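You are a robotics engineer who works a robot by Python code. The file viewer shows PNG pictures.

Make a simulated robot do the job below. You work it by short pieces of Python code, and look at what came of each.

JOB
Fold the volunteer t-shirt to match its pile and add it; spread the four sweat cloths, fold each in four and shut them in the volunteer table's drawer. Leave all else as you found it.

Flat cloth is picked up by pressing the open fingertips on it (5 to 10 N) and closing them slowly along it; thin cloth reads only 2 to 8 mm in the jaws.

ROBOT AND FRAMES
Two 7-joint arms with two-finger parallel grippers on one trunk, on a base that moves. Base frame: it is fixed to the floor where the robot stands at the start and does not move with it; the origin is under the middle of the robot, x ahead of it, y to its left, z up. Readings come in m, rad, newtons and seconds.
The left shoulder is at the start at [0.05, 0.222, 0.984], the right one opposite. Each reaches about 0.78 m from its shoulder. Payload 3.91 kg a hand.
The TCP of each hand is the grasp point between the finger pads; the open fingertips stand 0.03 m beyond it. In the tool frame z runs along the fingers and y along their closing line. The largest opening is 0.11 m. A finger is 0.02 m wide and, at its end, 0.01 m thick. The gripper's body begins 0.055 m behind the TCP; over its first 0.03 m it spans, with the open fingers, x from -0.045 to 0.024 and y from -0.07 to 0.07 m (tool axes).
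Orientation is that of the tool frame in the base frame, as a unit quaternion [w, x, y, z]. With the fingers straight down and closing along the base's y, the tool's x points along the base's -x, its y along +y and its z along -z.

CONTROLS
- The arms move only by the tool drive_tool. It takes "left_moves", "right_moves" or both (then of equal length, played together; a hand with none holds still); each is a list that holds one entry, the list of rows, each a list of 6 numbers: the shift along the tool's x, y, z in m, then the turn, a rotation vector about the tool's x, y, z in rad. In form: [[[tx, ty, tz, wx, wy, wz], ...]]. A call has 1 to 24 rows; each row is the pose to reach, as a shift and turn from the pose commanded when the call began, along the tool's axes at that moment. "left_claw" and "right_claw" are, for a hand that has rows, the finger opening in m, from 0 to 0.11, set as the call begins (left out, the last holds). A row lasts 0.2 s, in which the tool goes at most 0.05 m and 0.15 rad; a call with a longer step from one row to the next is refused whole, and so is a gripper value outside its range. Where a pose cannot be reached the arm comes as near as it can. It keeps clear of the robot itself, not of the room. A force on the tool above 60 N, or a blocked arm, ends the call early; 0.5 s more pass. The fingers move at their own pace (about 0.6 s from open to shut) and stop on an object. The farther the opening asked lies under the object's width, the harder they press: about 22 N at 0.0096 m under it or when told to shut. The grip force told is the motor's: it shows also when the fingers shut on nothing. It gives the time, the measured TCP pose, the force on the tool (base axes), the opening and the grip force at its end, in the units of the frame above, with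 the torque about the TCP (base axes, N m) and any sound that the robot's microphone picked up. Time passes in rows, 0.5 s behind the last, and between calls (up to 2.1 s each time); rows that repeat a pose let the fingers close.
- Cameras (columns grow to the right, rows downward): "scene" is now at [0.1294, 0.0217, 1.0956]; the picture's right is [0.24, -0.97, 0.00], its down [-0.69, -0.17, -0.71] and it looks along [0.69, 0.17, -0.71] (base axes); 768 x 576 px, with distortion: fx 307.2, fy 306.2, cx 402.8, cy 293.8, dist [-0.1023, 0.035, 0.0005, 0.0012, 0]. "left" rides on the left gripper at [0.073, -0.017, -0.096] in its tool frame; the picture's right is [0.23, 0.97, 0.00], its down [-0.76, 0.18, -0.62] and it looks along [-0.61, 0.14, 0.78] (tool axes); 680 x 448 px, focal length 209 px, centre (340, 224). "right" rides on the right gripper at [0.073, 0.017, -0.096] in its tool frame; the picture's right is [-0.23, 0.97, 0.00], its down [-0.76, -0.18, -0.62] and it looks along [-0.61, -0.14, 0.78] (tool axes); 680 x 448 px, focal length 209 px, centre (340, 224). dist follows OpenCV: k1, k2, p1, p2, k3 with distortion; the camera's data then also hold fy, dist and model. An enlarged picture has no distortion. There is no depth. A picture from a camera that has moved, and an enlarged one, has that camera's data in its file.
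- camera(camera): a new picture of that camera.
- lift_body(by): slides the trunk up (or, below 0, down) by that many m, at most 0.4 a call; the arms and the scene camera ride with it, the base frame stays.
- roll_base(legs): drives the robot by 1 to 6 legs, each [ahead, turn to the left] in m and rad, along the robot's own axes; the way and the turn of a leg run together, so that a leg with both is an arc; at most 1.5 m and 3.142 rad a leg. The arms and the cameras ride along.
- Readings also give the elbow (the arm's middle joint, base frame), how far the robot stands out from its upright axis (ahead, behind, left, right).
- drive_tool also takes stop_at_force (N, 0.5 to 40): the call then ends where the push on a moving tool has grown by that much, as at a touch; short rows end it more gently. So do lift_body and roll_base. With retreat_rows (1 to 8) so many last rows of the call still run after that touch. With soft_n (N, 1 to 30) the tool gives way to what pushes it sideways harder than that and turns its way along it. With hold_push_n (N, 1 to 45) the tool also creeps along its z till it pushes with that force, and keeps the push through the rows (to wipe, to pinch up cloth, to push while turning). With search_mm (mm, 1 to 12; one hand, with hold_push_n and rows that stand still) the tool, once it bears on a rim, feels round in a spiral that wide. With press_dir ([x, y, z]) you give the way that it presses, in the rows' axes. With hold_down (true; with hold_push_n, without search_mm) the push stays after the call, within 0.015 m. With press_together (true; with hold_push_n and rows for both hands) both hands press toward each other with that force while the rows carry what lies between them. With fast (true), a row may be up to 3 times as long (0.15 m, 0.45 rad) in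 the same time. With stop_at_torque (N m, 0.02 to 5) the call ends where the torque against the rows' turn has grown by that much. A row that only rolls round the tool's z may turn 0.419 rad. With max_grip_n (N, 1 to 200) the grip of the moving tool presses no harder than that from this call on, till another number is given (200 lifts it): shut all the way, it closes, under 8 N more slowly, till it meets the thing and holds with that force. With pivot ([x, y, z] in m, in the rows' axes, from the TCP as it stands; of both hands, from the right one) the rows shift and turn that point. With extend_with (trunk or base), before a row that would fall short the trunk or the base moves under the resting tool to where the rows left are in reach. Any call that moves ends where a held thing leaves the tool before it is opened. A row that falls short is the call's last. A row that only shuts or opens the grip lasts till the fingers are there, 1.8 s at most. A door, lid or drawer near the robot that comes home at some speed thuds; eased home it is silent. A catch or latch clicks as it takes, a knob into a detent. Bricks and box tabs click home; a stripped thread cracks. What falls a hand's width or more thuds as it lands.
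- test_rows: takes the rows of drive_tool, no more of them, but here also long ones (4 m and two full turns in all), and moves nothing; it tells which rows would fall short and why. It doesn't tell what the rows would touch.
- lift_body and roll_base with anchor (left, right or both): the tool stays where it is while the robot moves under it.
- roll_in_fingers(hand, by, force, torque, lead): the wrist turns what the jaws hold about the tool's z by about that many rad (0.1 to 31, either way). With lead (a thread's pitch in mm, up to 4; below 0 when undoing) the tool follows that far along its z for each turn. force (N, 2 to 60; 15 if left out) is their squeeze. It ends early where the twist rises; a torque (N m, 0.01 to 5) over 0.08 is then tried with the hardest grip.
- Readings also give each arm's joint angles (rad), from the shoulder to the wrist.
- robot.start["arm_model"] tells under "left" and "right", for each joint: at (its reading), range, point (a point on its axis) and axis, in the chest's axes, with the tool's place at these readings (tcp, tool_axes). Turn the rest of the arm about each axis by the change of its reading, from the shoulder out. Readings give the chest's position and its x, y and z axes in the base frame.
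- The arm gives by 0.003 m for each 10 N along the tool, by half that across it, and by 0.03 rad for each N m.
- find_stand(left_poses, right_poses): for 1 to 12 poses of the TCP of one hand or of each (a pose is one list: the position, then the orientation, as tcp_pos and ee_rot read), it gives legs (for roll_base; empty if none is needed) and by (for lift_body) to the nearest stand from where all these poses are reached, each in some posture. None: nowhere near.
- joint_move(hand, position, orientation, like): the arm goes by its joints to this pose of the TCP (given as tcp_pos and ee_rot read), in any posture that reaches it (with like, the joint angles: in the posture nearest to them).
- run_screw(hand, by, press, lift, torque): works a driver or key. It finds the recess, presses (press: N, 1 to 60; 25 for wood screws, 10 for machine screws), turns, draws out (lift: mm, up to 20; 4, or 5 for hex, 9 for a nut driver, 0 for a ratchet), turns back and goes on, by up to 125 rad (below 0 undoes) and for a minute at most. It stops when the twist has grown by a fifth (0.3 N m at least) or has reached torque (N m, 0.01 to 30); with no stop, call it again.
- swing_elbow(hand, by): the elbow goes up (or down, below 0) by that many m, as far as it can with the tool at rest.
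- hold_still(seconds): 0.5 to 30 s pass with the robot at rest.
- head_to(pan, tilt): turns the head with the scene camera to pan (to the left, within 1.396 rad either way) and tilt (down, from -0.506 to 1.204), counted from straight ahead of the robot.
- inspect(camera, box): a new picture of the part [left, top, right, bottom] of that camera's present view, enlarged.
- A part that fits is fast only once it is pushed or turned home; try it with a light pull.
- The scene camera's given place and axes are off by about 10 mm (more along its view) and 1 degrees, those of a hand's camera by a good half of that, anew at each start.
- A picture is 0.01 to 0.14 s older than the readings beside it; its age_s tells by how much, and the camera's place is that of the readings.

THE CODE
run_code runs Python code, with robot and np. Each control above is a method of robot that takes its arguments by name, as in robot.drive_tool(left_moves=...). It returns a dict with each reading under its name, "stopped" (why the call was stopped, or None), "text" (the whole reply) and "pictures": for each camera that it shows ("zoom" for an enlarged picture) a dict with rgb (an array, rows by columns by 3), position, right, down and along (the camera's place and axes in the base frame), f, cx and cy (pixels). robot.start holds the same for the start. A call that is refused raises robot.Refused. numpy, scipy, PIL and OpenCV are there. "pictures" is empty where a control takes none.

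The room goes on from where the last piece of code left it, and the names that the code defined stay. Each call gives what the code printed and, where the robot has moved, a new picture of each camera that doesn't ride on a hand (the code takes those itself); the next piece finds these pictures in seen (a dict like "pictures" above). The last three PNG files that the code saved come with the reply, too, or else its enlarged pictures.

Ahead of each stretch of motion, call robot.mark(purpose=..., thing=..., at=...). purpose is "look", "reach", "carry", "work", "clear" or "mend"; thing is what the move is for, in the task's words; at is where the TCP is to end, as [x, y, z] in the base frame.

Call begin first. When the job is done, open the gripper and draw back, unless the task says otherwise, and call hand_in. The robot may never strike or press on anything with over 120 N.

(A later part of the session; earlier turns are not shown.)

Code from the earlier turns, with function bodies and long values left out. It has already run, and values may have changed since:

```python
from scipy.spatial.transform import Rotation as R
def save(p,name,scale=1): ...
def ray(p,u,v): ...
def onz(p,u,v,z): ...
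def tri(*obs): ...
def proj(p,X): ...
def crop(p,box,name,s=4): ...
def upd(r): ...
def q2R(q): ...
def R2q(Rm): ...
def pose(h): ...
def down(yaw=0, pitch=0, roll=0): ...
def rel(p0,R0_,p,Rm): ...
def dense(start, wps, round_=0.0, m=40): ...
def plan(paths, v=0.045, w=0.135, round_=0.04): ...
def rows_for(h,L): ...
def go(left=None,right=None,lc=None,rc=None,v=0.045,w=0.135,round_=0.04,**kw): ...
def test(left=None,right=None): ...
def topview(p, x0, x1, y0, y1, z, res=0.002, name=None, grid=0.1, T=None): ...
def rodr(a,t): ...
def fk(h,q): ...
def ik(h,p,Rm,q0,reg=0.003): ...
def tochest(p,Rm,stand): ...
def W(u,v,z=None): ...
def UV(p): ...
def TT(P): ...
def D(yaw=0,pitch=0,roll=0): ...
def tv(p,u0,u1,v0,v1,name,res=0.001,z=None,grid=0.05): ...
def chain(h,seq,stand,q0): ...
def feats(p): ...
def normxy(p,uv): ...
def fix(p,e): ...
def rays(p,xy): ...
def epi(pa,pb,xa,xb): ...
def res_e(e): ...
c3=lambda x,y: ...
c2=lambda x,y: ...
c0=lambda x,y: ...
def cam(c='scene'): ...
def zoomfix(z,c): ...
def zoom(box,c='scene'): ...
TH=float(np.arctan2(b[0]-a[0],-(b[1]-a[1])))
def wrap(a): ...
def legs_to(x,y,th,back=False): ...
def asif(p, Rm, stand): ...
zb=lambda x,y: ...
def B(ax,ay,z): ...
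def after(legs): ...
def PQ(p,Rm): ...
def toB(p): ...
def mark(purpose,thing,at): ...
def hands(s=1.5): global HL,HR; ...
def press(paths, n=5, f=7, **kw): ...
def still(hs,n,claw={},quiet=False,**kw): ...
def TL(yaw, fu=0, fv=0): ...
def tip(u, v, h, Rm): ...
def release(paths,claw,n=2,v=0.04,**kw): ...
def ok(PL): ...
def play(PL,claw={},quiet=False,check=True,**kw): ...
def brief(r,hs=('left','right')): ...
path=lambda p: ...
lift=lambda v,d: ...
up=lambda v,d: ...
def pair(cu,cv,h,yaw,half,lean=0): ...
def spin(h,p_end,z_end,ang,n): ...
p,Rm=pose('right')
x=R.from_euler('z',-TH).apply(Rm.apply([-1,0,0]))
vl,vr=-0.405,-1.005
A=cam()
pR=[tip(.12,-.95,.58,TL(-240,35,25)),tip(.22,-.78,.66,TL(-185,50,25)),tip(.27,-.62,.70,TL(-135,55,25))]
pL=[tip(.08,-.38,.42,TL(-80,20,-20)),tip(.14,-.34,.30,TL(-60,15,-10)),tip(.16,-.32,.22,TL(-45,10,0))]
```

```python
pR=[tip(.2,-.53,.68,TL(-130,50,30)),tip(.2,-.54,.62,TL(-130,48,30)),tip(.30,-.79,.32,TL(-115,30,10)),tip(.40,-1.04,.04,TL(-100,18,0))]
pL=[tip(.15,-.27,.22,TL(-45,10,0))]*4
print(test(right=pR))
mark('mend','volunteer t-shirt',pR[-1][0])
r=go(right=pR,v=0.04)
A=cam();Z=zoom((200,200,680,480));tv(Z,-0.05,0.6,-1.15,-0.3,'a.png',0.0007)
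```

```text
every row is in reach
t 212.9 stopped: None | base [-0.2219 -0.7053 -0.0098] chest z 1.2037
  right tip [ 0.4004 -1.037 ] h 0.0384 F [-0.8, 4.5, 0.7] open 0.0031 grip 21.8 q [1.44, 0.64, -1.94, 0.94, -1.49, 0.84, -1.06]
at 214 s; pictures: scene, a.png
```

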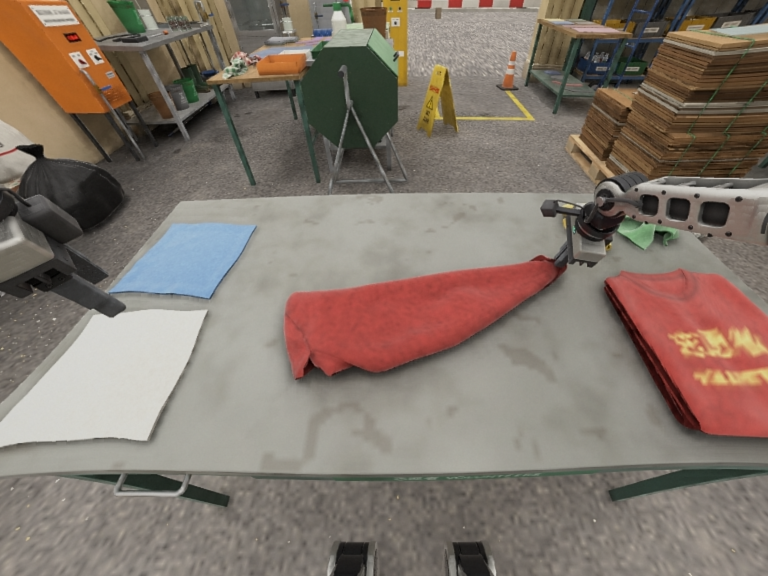

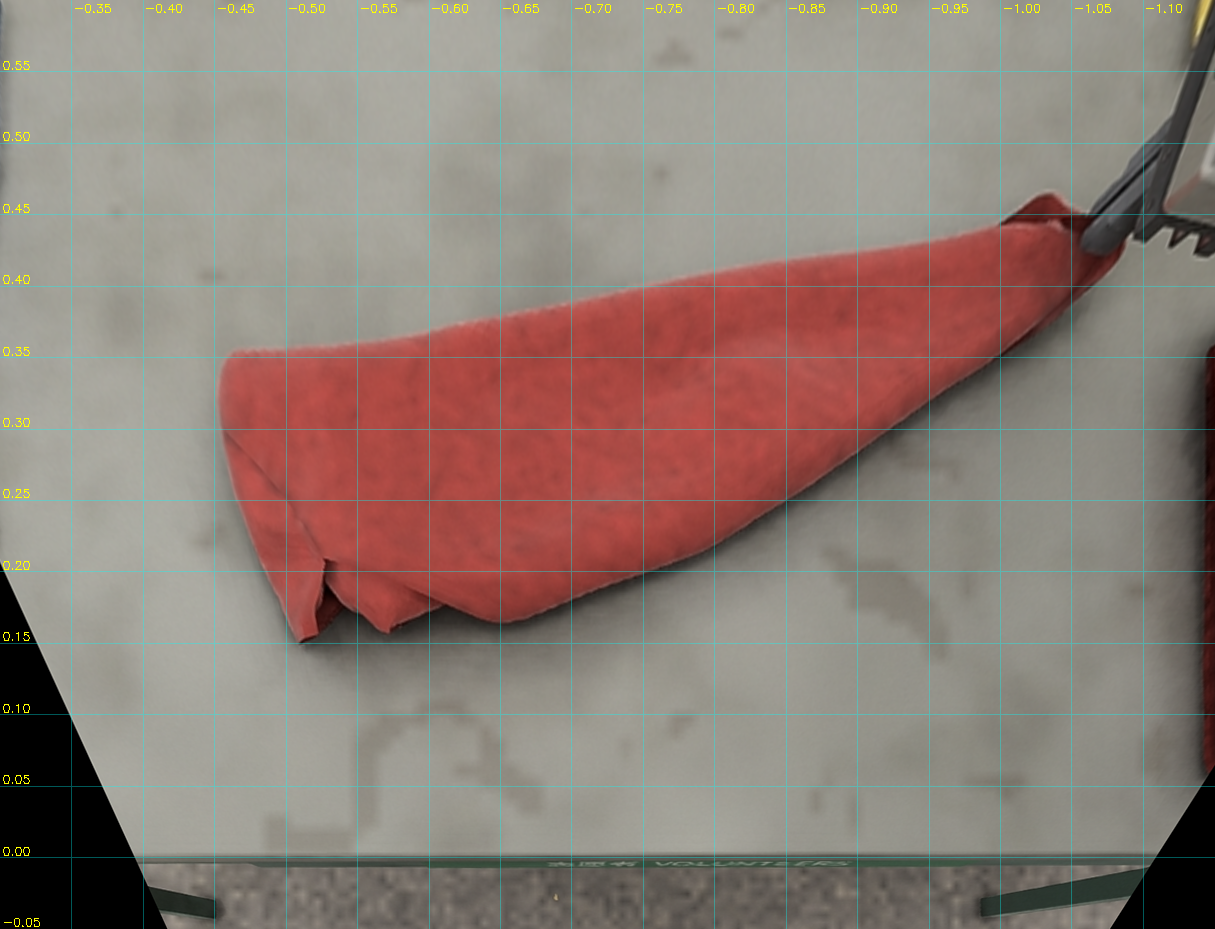

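```python
save(zoom((265,280,405,385)),'a.png',1.6)
save(zoom((180,170,380,320),'left'),'b.png',1.6)
```

```text
at 214 s; pictures: a.png, b.png
```

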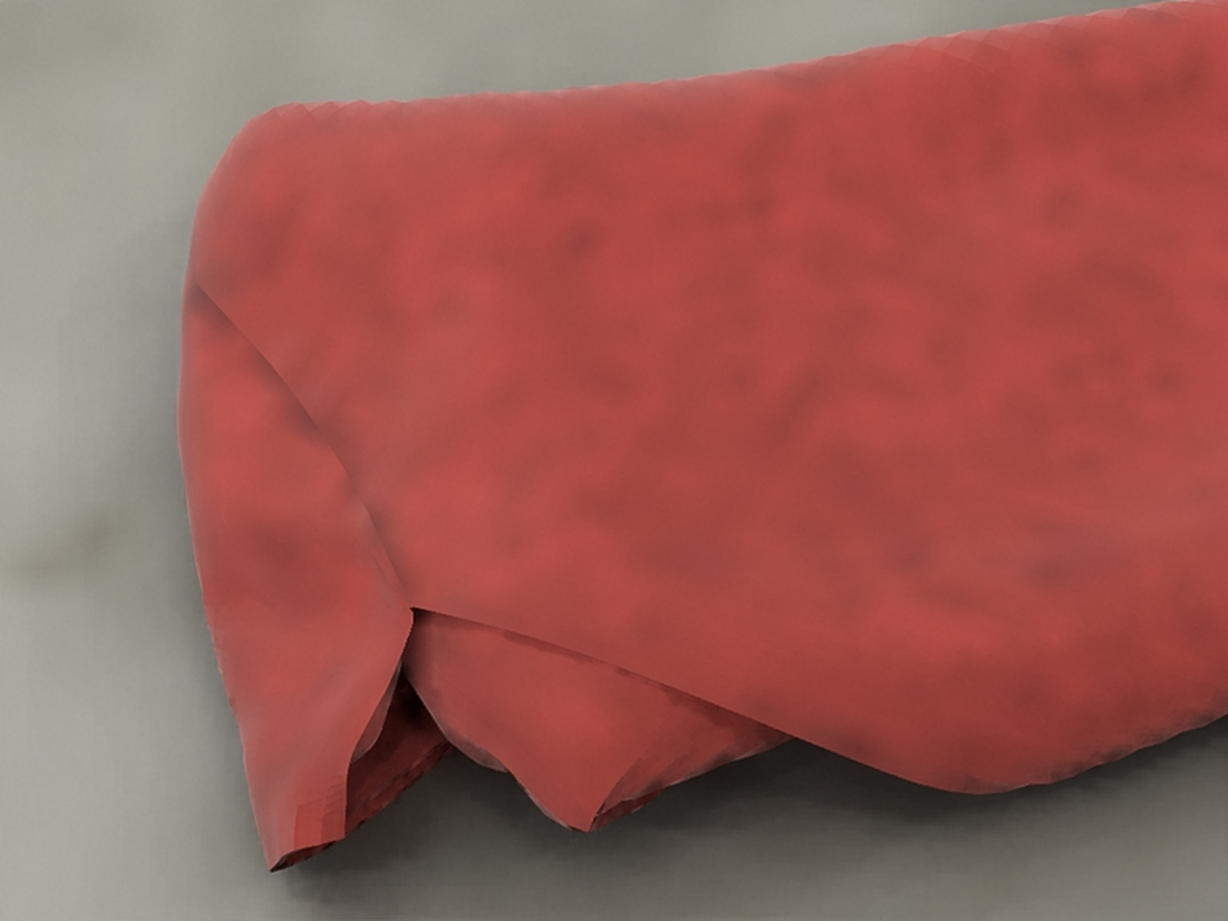

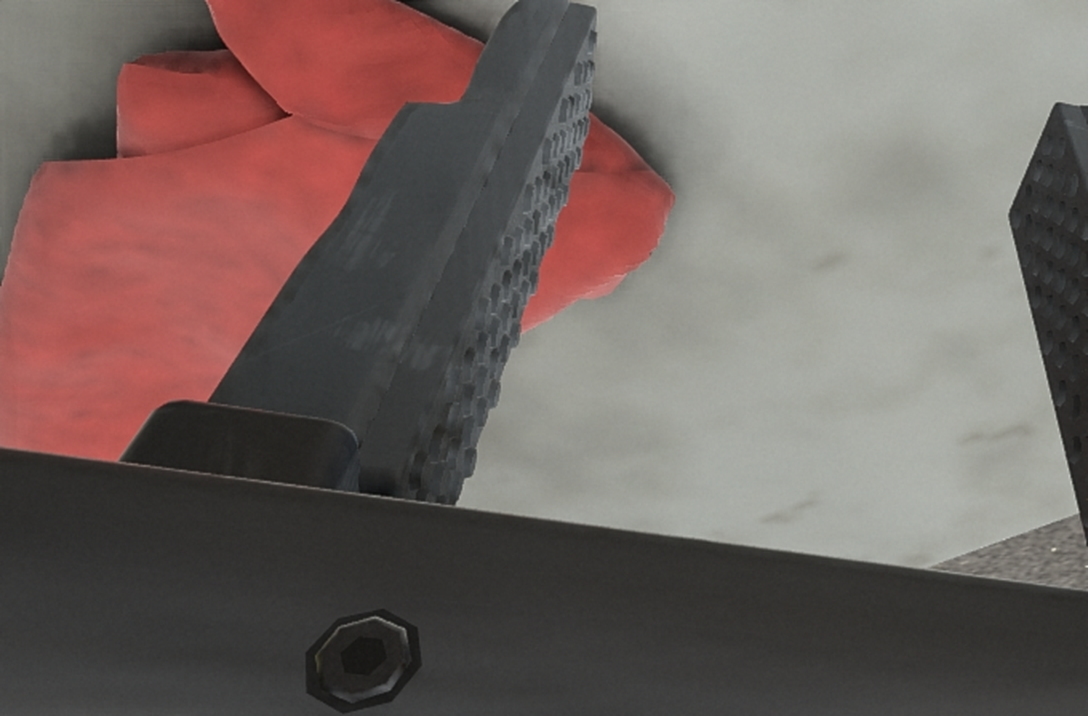

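```python
sp=(0.172,-0.503)
pL=[tip(.17,-.48,.10,TL(-5)),tip(*sp,.06,TL(0)),tip(*sp,.012,TL(0))]
mark('mend','volunteer t-shirt',pL[-1][0])
r=go(left=pL,lc=0.048)
hands()
```

```text
t 216.3 stopped: None | base [-0.2219 -0.7053 -0.0098] chest z 1.2017
  left tip [ 0.1716 -0.5033] h 0.0115 F [-1.3, 0.3, 3.0] open 0.0476 grip 0.1 q [1.3, 0.84, -1.81, 1.85, 1.26, -1.21, 1.1]
at 217 s; pictures: scene, h.png
```

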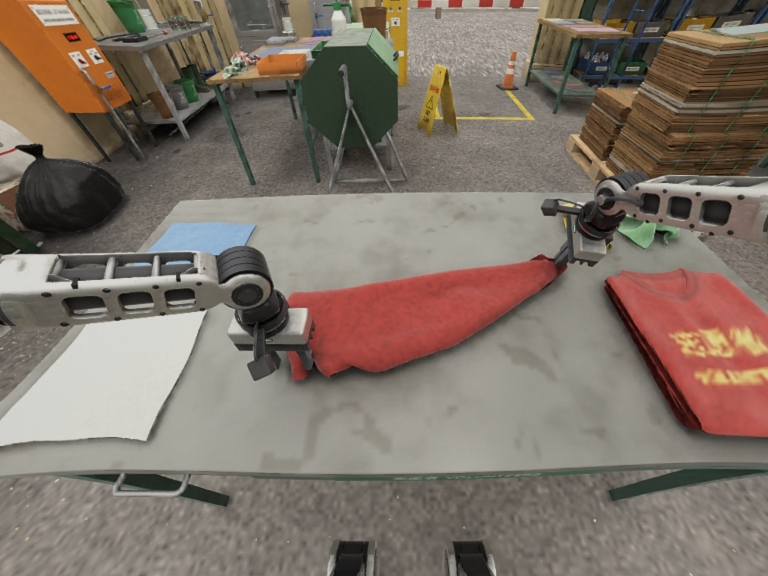

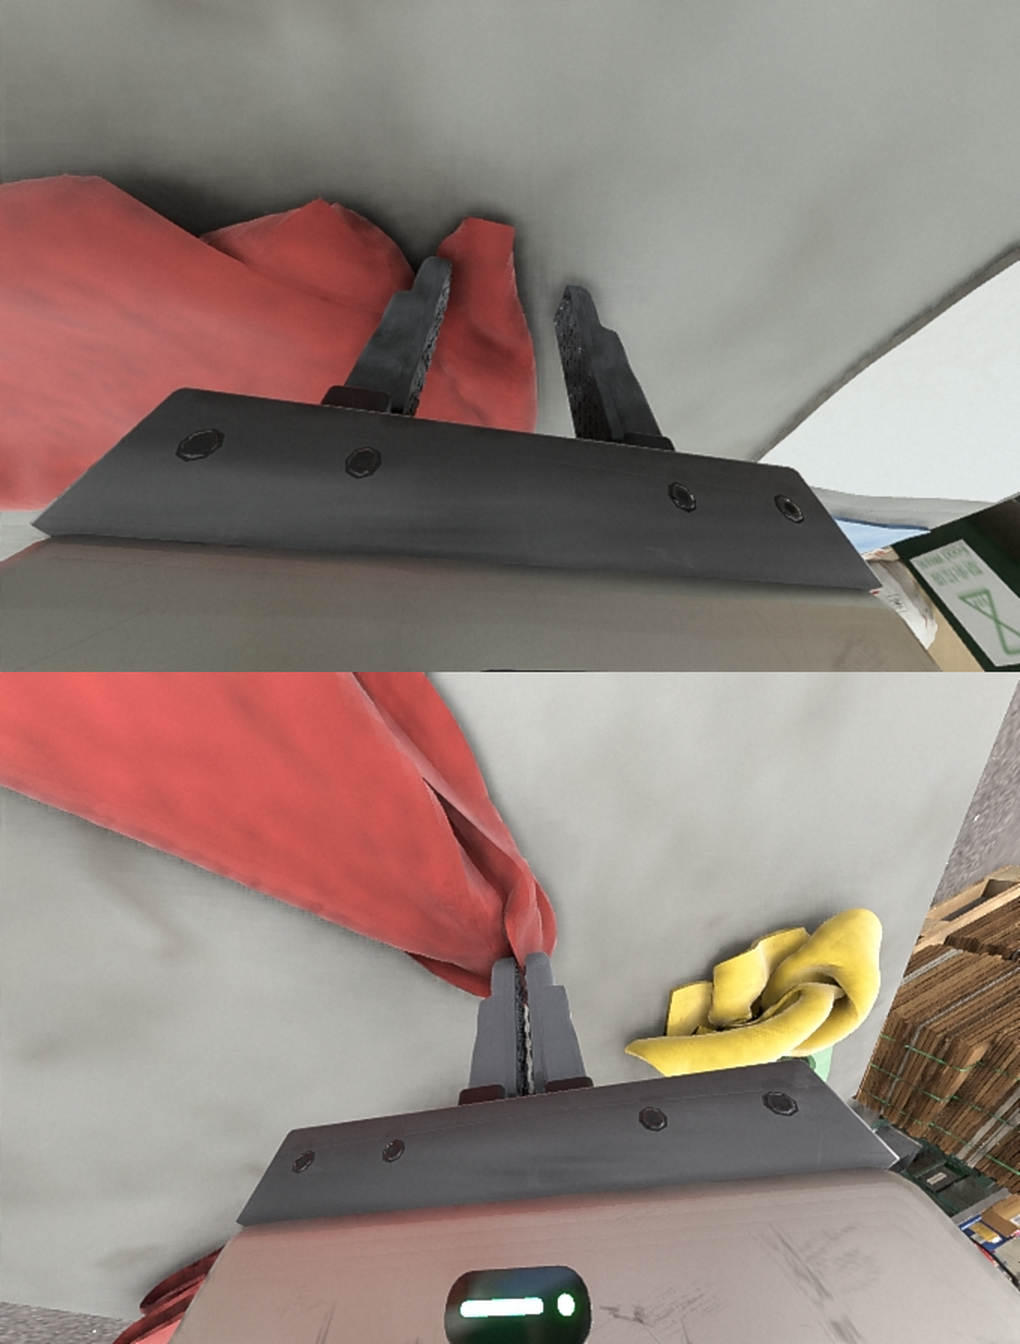

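```python
r=go(left=[tip(.174,-.507,.005,TL(0))])
r=still(('left',),2,{'left':0.0},max_grip_n=200)
hands()
```

```text
t 217.0 stopped: None | base [-0.2219 -0.7053 -0.0098] chest z 1.2017
  left tip [ 0.174  -0.5061] h 0.0053 F [-0.6, 0.4, 3.9] open 0.0476 grip 0.2 q [1.28, 0.83, -1.81, 1.84, 1.25, -1.19, 1.1]
t 218.3 stopped: None | base [-0.2219 -0.7053 -0.0098] chest z 1.2017
  left tip [ 0.1741 -0.5071] h 0.0056 F [0.1, 0.5, 3.2] open 0.0039 grip 21.9 q [1.28, 0.83, -1.81, 1.84, 1.24, -1.19, 1.11]
at 218 s; pictures: scene, h.png
```

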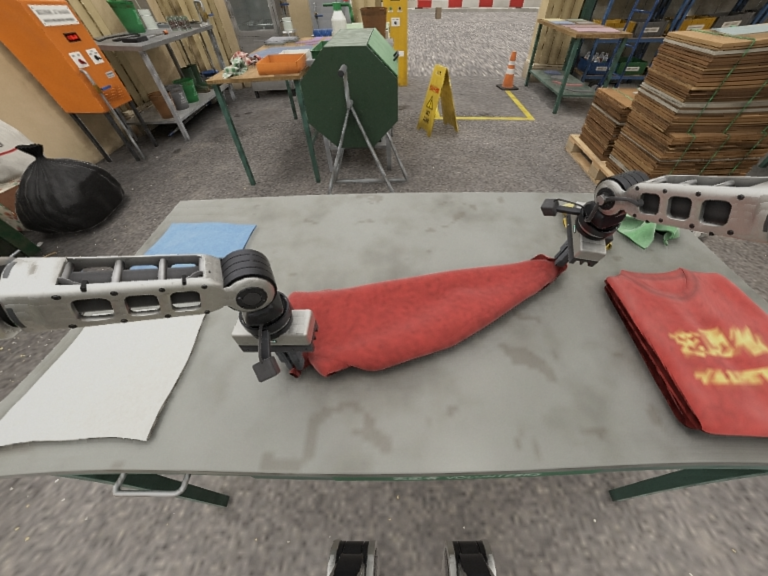

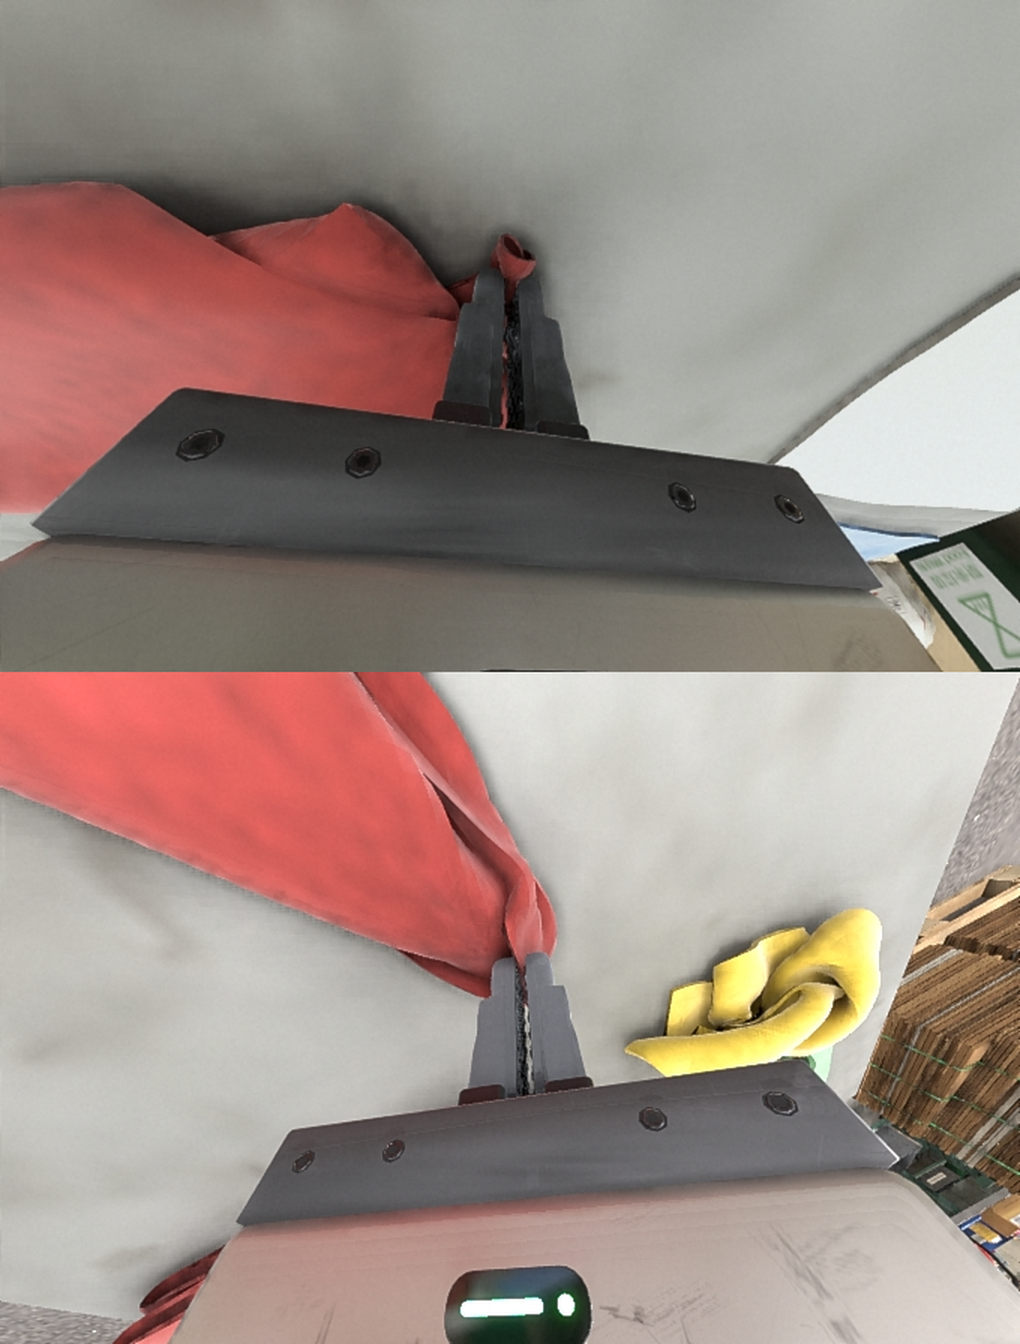

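```python
pL=[tip(.19,-.505,.10,TL(-5,5)),tip(.28,-.475,.32,TL(-20,25)),tip(.44,-.455,.56,TL(-35,50))]
pR=[tip(.40,-1.037,.13,TL(-100,22)),tip(.41,-1.032,.33,TL(-100,35)),tip(.44,-1.025,.56,TL(-100,50))]
mark('mend','volunteer t-shirt',pL[-1][0])
r=go(left=pL,right=pR,v=0.04)
save(zoom((160,0,680,390)),'a.png',1.6);hands()
```

```text
t 222.0 stopped: None | base [-0.2219 -0.7053 -0.0098] chest z 1.2035
  left tip [ 0.4408 -0.456 ] h 0.5597 F [0.3, -1.0, 2.3] open 0.0039 grip 22.4 q [2.08, 0.53, -1.4, 0.99, 1.32, -1.4, -0.16]
  right tip [ 0.4412 -1.0219] h 0.5602 F [-0.6, 4.1, -0.6] open 0.0031 grip 22.2 q [2.22, 0.6, -1.72, 0.89, -1.53, 1.25, -1.11]
at 224 s; pictures: scene, a.png, h.png
```

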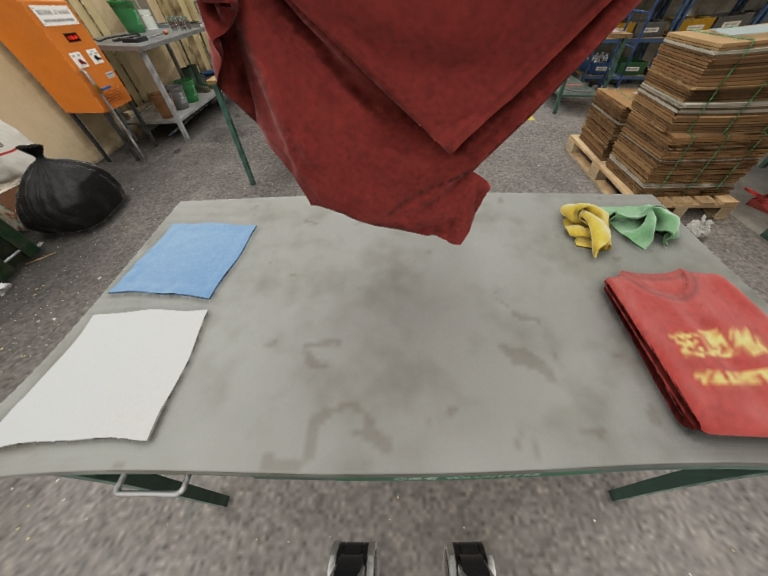

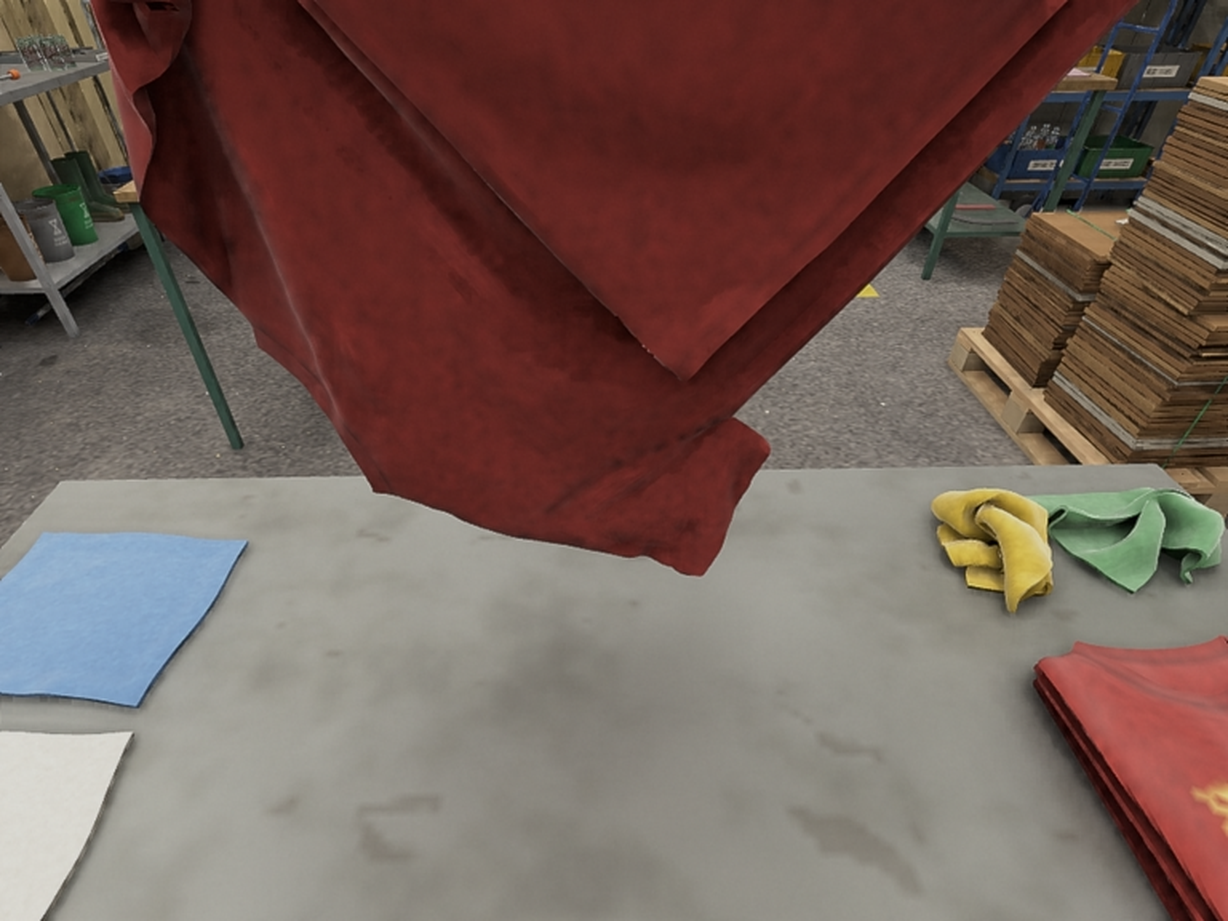

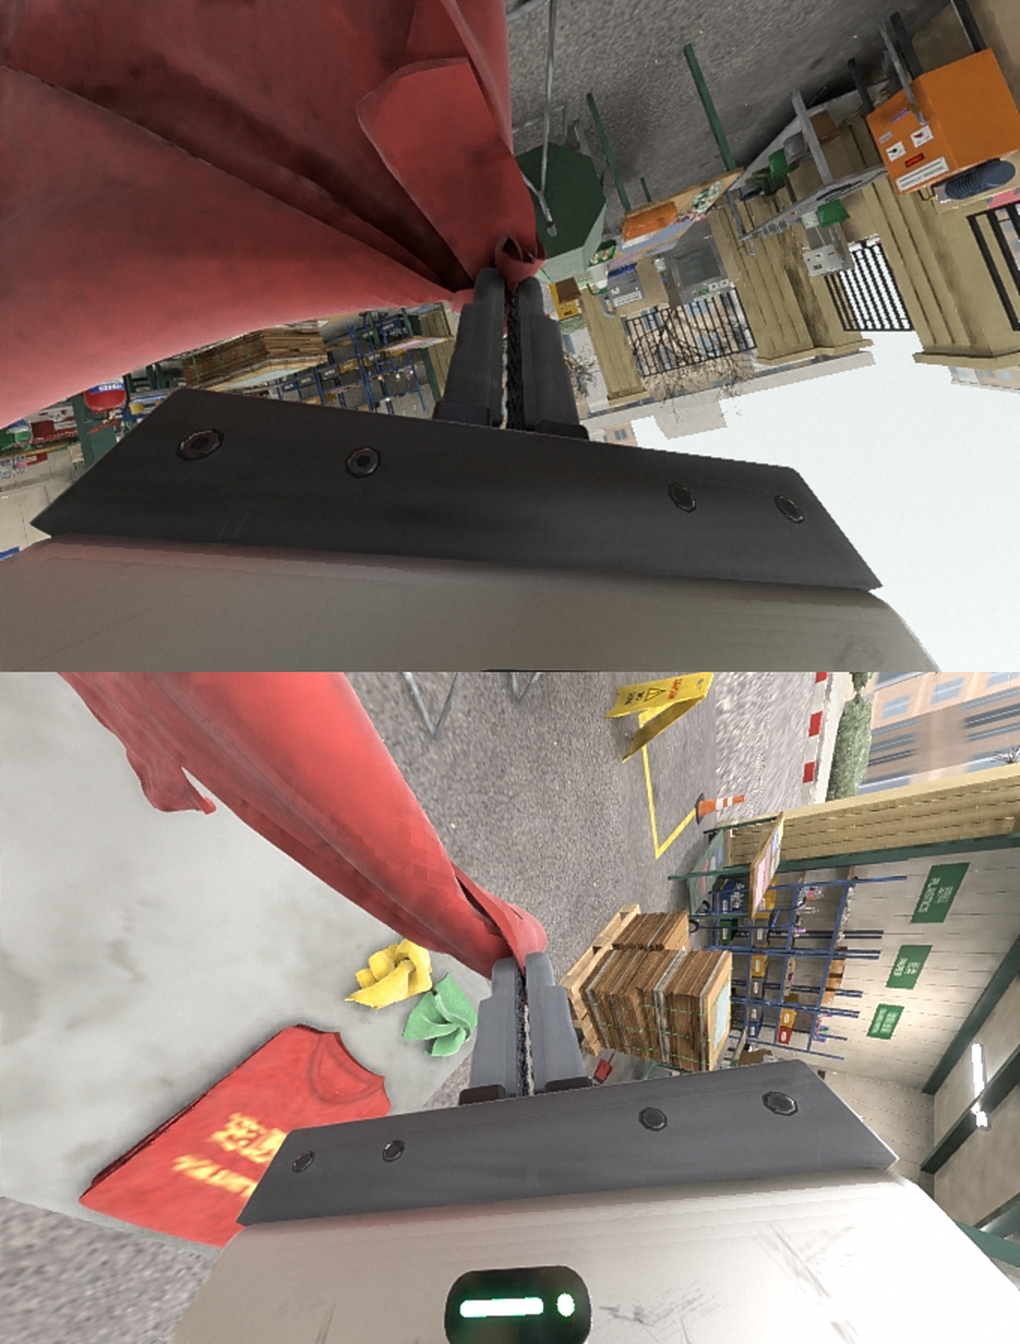

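```python
vl,vr=-0.46,-1.03
pL=[tip(.44,vl,.53,TL(-35,50)),tip(.39,vl,.48,TL(-35,45)),tip(.18,vl,.25,TL(-35,18,-10)),tip(.0,vl,.06,TL(-35,0,-20)),tip(-.06,vl,.0,TL(-35,-8,-22))]
pR=[tip(.44,vr,.53,TL(-100,50)),tip(.39,vr,.48,TL(-100,45)),tip(.18,vr,.25,TL(-100,18,5)),tip(.0,vr,.06,TL(-100,0,12)),tip(-.06,vr,.0,TL(-100,-8,15))]
print(test(left=pL,right=pR))
mark('mend','volunteer t-shirt',pL[-1][0])
r=go(left=pL,right=pR,v=0.035)
A=cam();Z=zoom((160,170,690,520));tv(Z,-0.1,0.65,-1.15,-0.25,'a.png',0.0008)
```

```text
every row is in reach
t 229.0 stopped: None | base [-0.2219 -0.7053 -0.0098] chest z 1.2039
  left tip [-0.0597 -0.4626] h -0.0016 F [-0.1, -0.6, 1.4] open 0.0039 grip 21.8 q [1.05, 1.52, -2.03, 2.33, 1.22, -0.71, 0.17]
  right tip [-0.0579 -1.0311] h -0.0022 F [2.2, 2.1, 0.1] open 0.0031 grip 22.3 q [1.28, 1.69, -2.17, 2.24, -1.81, 0.84, -0.88]
at 230 s; pictures: scene, a.png
```

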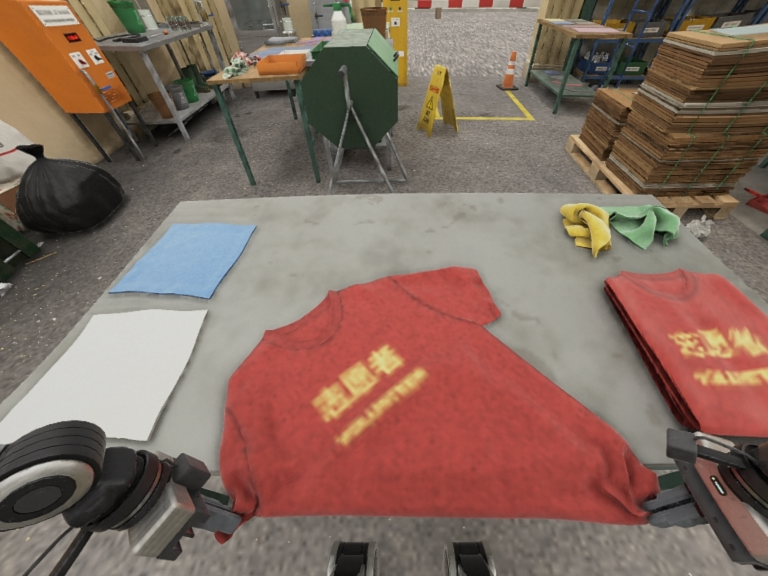

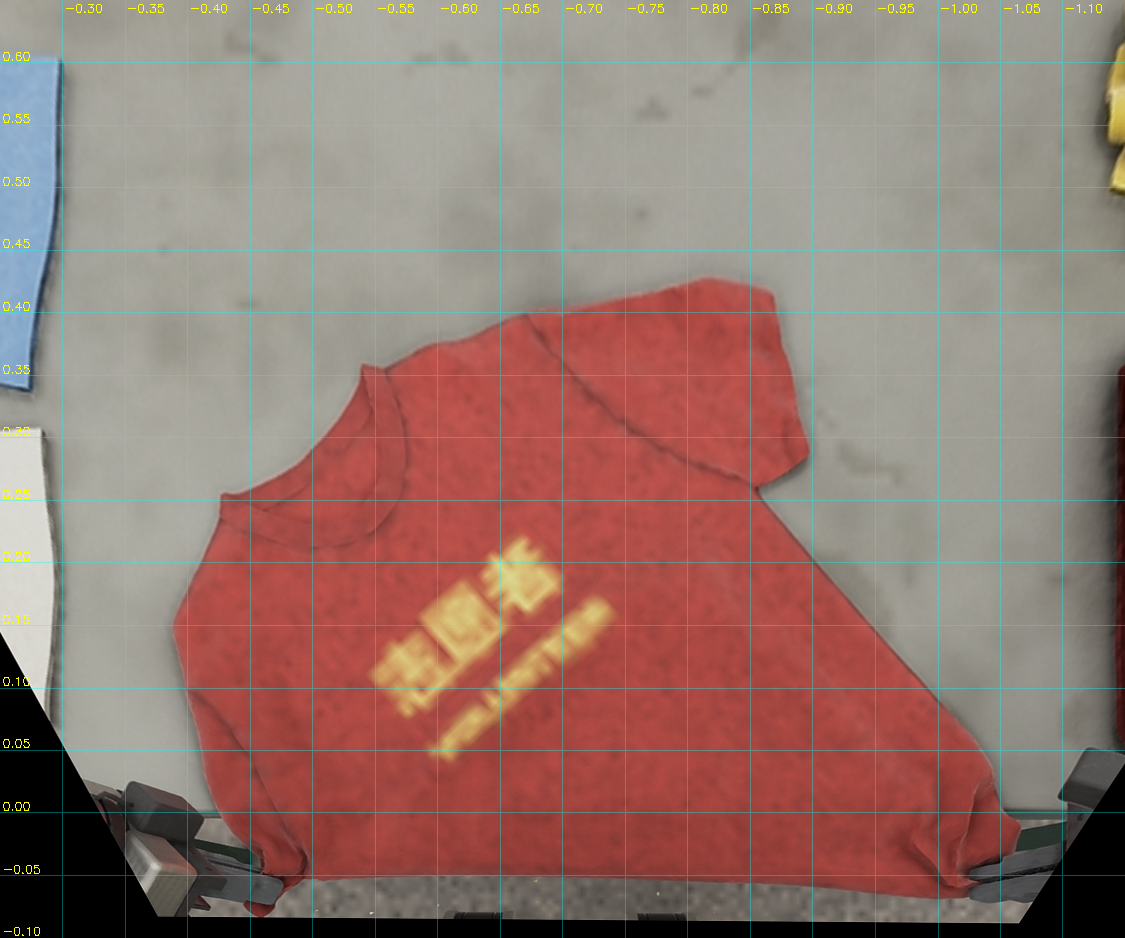

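```python
sp=(0.354,-0.626)
pL=[tip(-.055,-.45,.06,TL(-40,-5,-20)),tip(.08,-.48,.11,TL(-75,0,-10)),tip(.33,-.615,.06,TL(-135,4)),tip(*sp,.012,TL(-138,4))]
mark('mend','volunteer t-shirt',pL[-1][0])
r=release({'left':pL},0.05,n=1,v=0.045)
r=press({'left':[tip(*sp,.003,TL(-138,4))]},n=5,f=8)
r=still(('left',),2,{'left':0.0},hold_push_n=8)
hands()
```

```text
t 234.0 stopped: None | base [-0.2219 -0.7053 -0.0098] chest z 1.2033
  left tip [ 0.3538 -0.6278] h 0.0129 F [-1.6, -0.2, 0.8] open 0.0503 grip 0.1 q [1.32, 0.13, -1.75, 0.79, 1.5, -1.19, -1.7]
t 235.3 stopped: None | base [-0.2219 -0.7053 -0.0098] chest z 1.2033
  left tip [ 0.3548 -0.6262] h 0.0035 F [-2.7, -0.8, 7.7] open 0.0499 grip 0.0 q [1.3, 0.1, -1.76, 0.74, 1.49, -1.18, -1.72]
t 240.7 stopped: None | base [-0.2219 -0.7053 -0.0098] chest z 1.2033
  left tip [ 0.355  -0.6262] h 0.0028 F [-0.4, -0.4, 8.1] open 0.0039 grip 7.7 q [1.3, 0.11, -1.75, 0.76, 1.48, -1.17, -1.71]
at 241 s; pictures: scene, h.png
```

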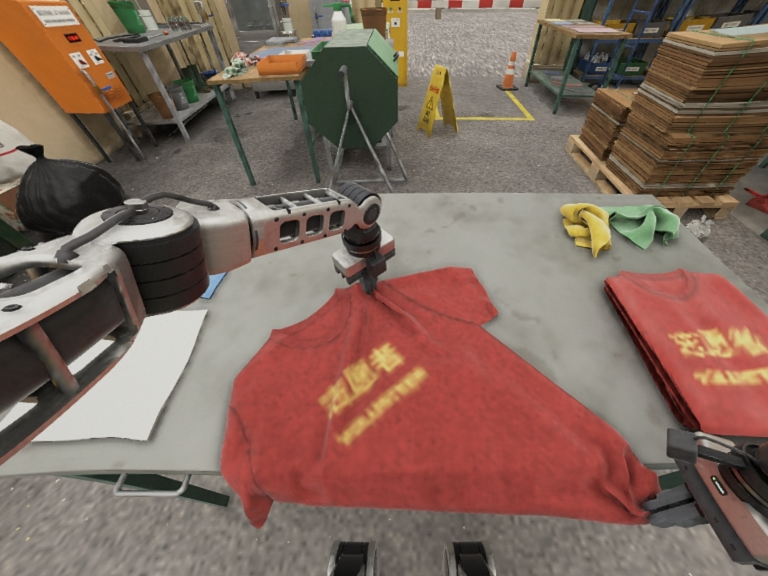

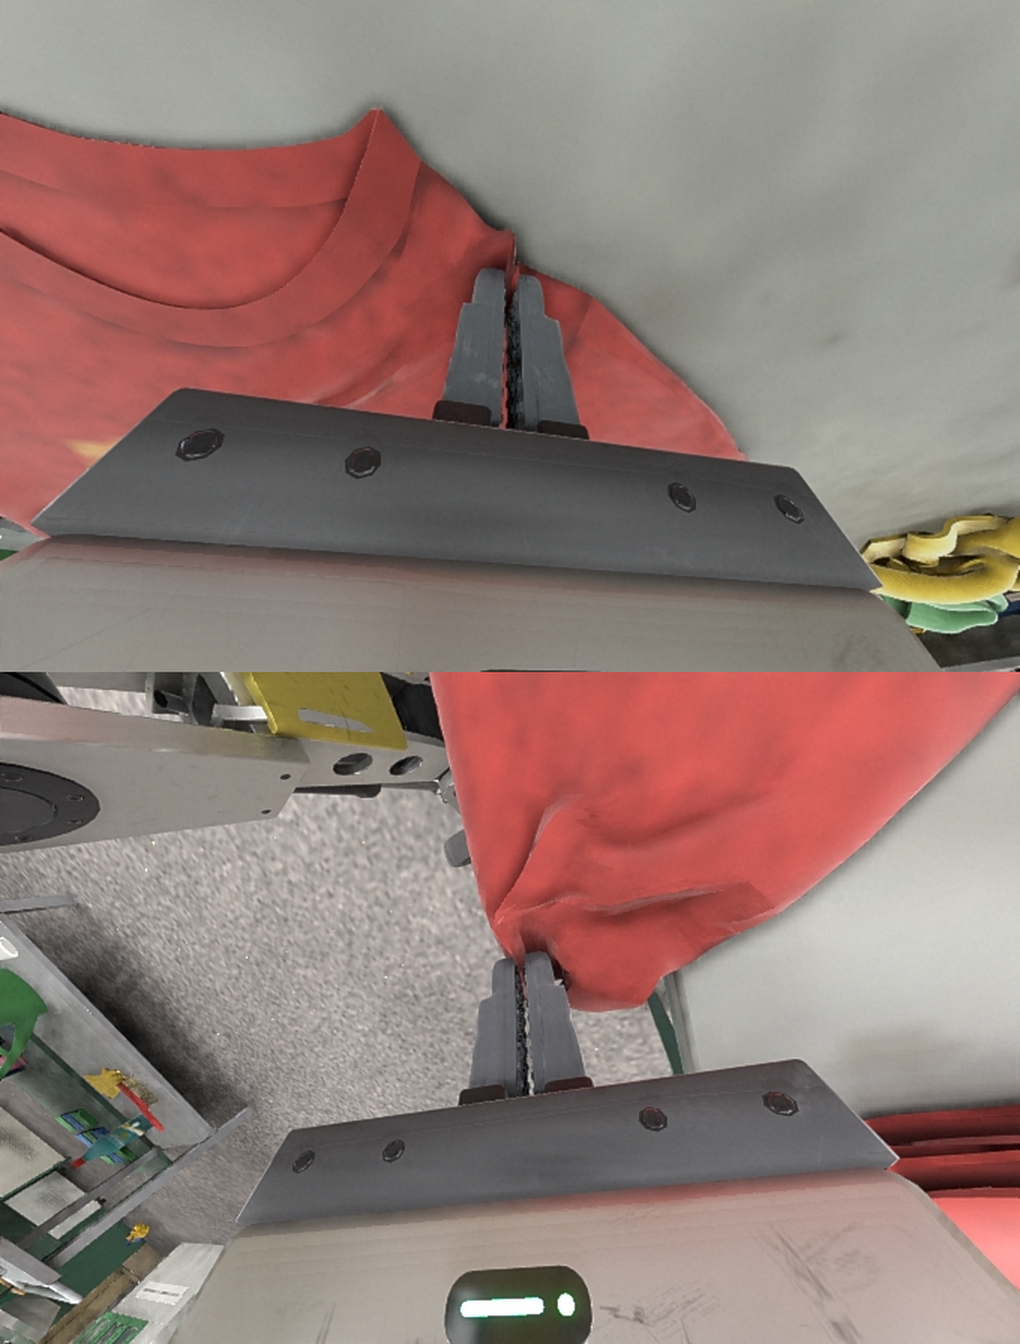

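```python
r=go(left=[tip(.35,-.626,.04,TL(-135,4))])
r=still(('left',),1,{'left':0.0},max_grip_n=200)
```

```text
t 241.5 stopped: None | base [-0.2219 -0.7053 -0.0098] chest z 1.2032
  left tip [ 0.3497 -0.6258] h 0.0362 F [0.7, -0.1, 0.7] open 0.0039 grip 7.4 q [1.36, 0.18, -1.73, 0.89, 1.48, -1.24, -1.59]
t 242.1 stopped: None | base [-0.2219 -0.7053 -0.0098] chest z 1.2033
  left tip [ 0.3498 -0.6257] h 0.0363 F [0.6, 0.0, 0.9] open 0.0039 grip 7.8 q [1.36, 0.17, -1.73, 0.89, 1.48, -1.24, -1.59]
at 242 s; pictures: scene
```

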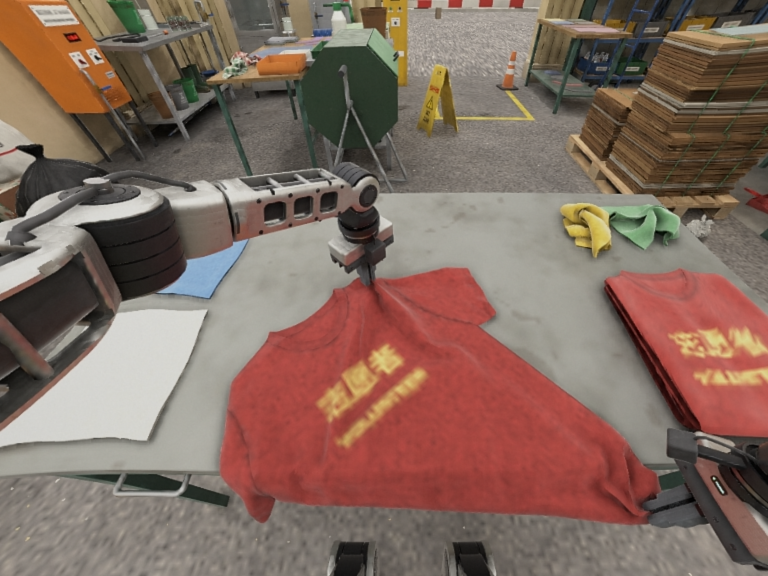

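```python
vl,vr=-0.425,-1.007
pL=[tip(.31,-.57,.18,TL(-122,12)),tip(.21,-.475,.40,TL(-100,25,-8)),tip(.12,vl,.55,TL(-90,30,-18))]
pR=[tip(-.02,-1.03,.17,TL(-100,5,18)),tip(.06,-1.02,.40,TL(-100,20,20)),tip(.12,vr,.55,TL(-100,30,22))]
mark('mend','volunteer t-shirt',pL[-1][0])
r=go(left=pL,right=pR,v=0.04)
hands()
```

```text
t 246.0 stopped: None | base [-0.2219 -0.7053 -0.0098] chest z 1.2031
  left tip [ 0.1213 -0.4253] h 0.5504 F [-0.1, -1.8, 1.8] open 0.0039 grip 7.5 q [2.33, 1.18, -1.19, 1.8, 2.05, -1.9, -0.68]
  right tip [ 0.1201 -1.0073] h 0.5497 F [0.4, 1.4, -1.3] open 0.0031 grip 21.9 q [2.04, 1.19, -0.85, 1.76, -1.13, 1.98, -0.53]
at 248 s; pictures: scene, h.png
```

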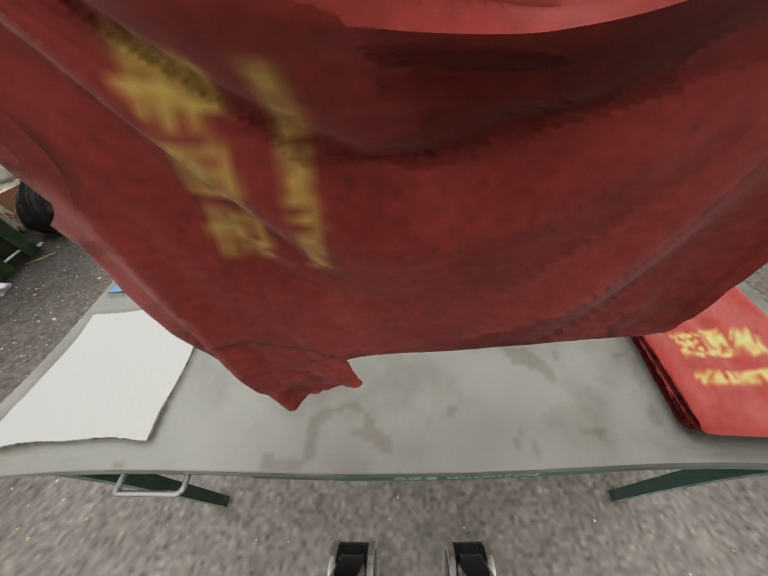

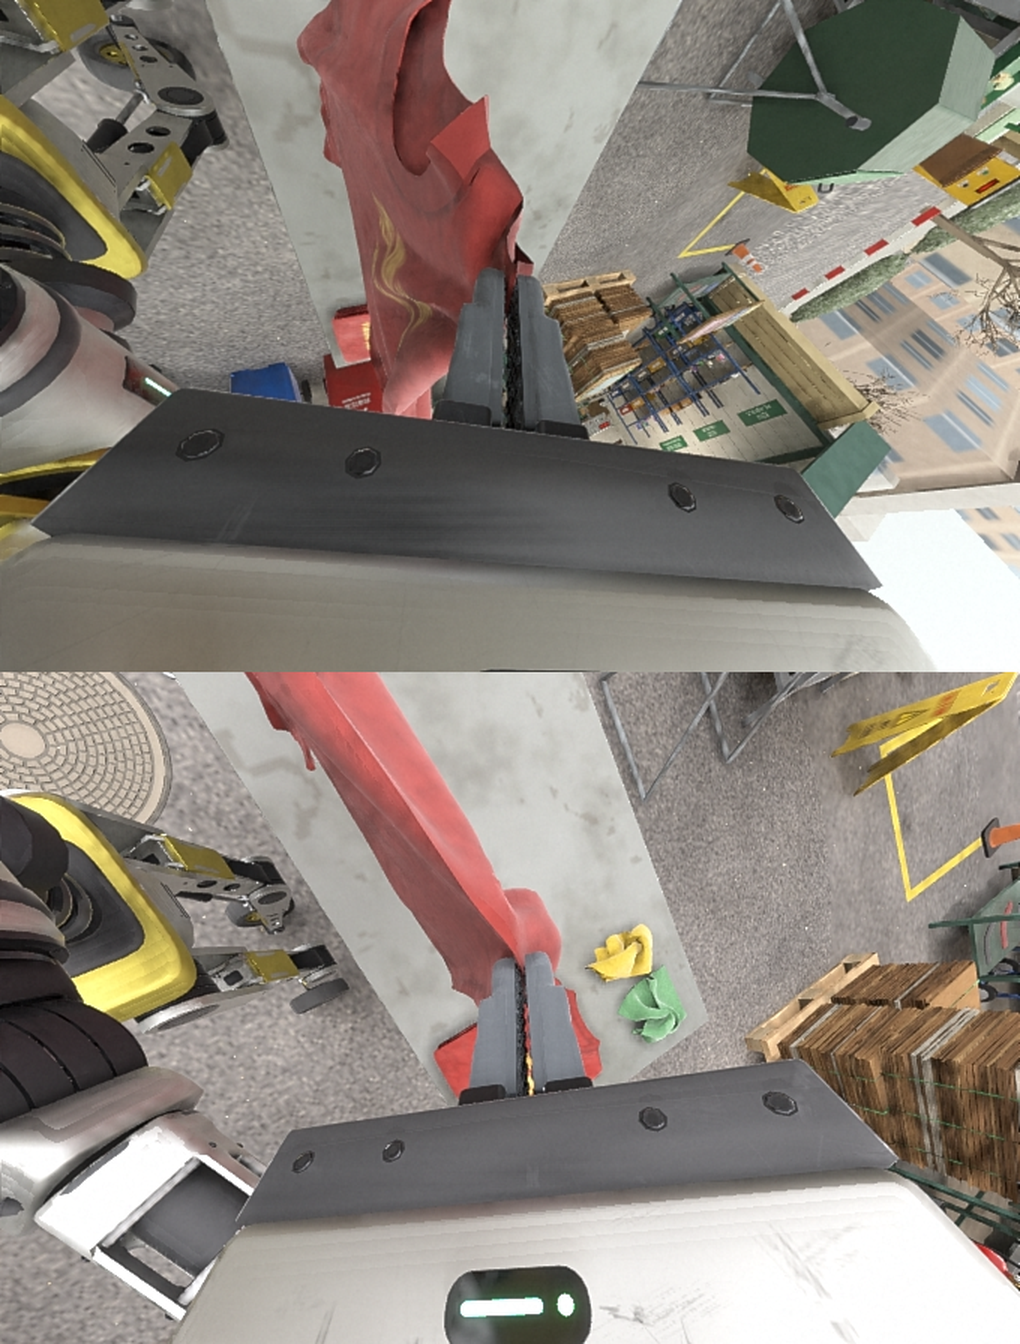

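```python
vl,vr=-0.408,-1.02
pL=[tip(.06,vl,.535,TL(-90,24,-24)),tip(.005,vl,.49,TL(-90,15,-30)),tip(.0,vl,.42,TL(-90,10,-28)),tip(.05,vl,.36,TL(-90,8,-22)),tip(.215,vl,.20,TL(-90,5,-10)),tip(.415,vl,.015,TL(-90,14,0))]
pR=[tip(.06,vr,.535,TL(-98,24,26)),tip(.005,vr,.49,TL(-95,15,30)),tip(.0,vr,.42,TL(-92,10,28)),tip(.05,vr,.36,TL(-90,8,22)),tip(.215,vr,.20,TL(-90,5,10)),tip(.415,vr,.015,TL(-90,16,0))]
print(test(left=pL,right=pR))
mark('mend','volunteer t-shirt',pL[-1][0])
r=go(left=pL,right=pR,v=0.035,round_=0.03)
hands();A=cam();tv(A,-0.15,0.6,-1.2,-0.25,'a.png',0.0008)
```

```text
every row is in reach
t 253.9 stopped: None | base [-0.2219 -0.7053 -0.0098] chest z 1.2027
  left tip [ 0.4126 -0.4081] h 0.0144 F [-0.5, -0.4, 1.9] open 0.0039 grip 7.9 q [1.31, 0.47, -1.75, 0.69, 1.6, -0.98, -1.32]
  right tip [ 0.4152 -1.0185] h 0.0157 F [1.3, 1.4, -1.3] open 0.0031 grip 21.8 q [1.23, 0.5, -1.51, 0.7, -1.75, 1.0, -1.35]
at 255 s; pictures: scene, h.png, a.png
```

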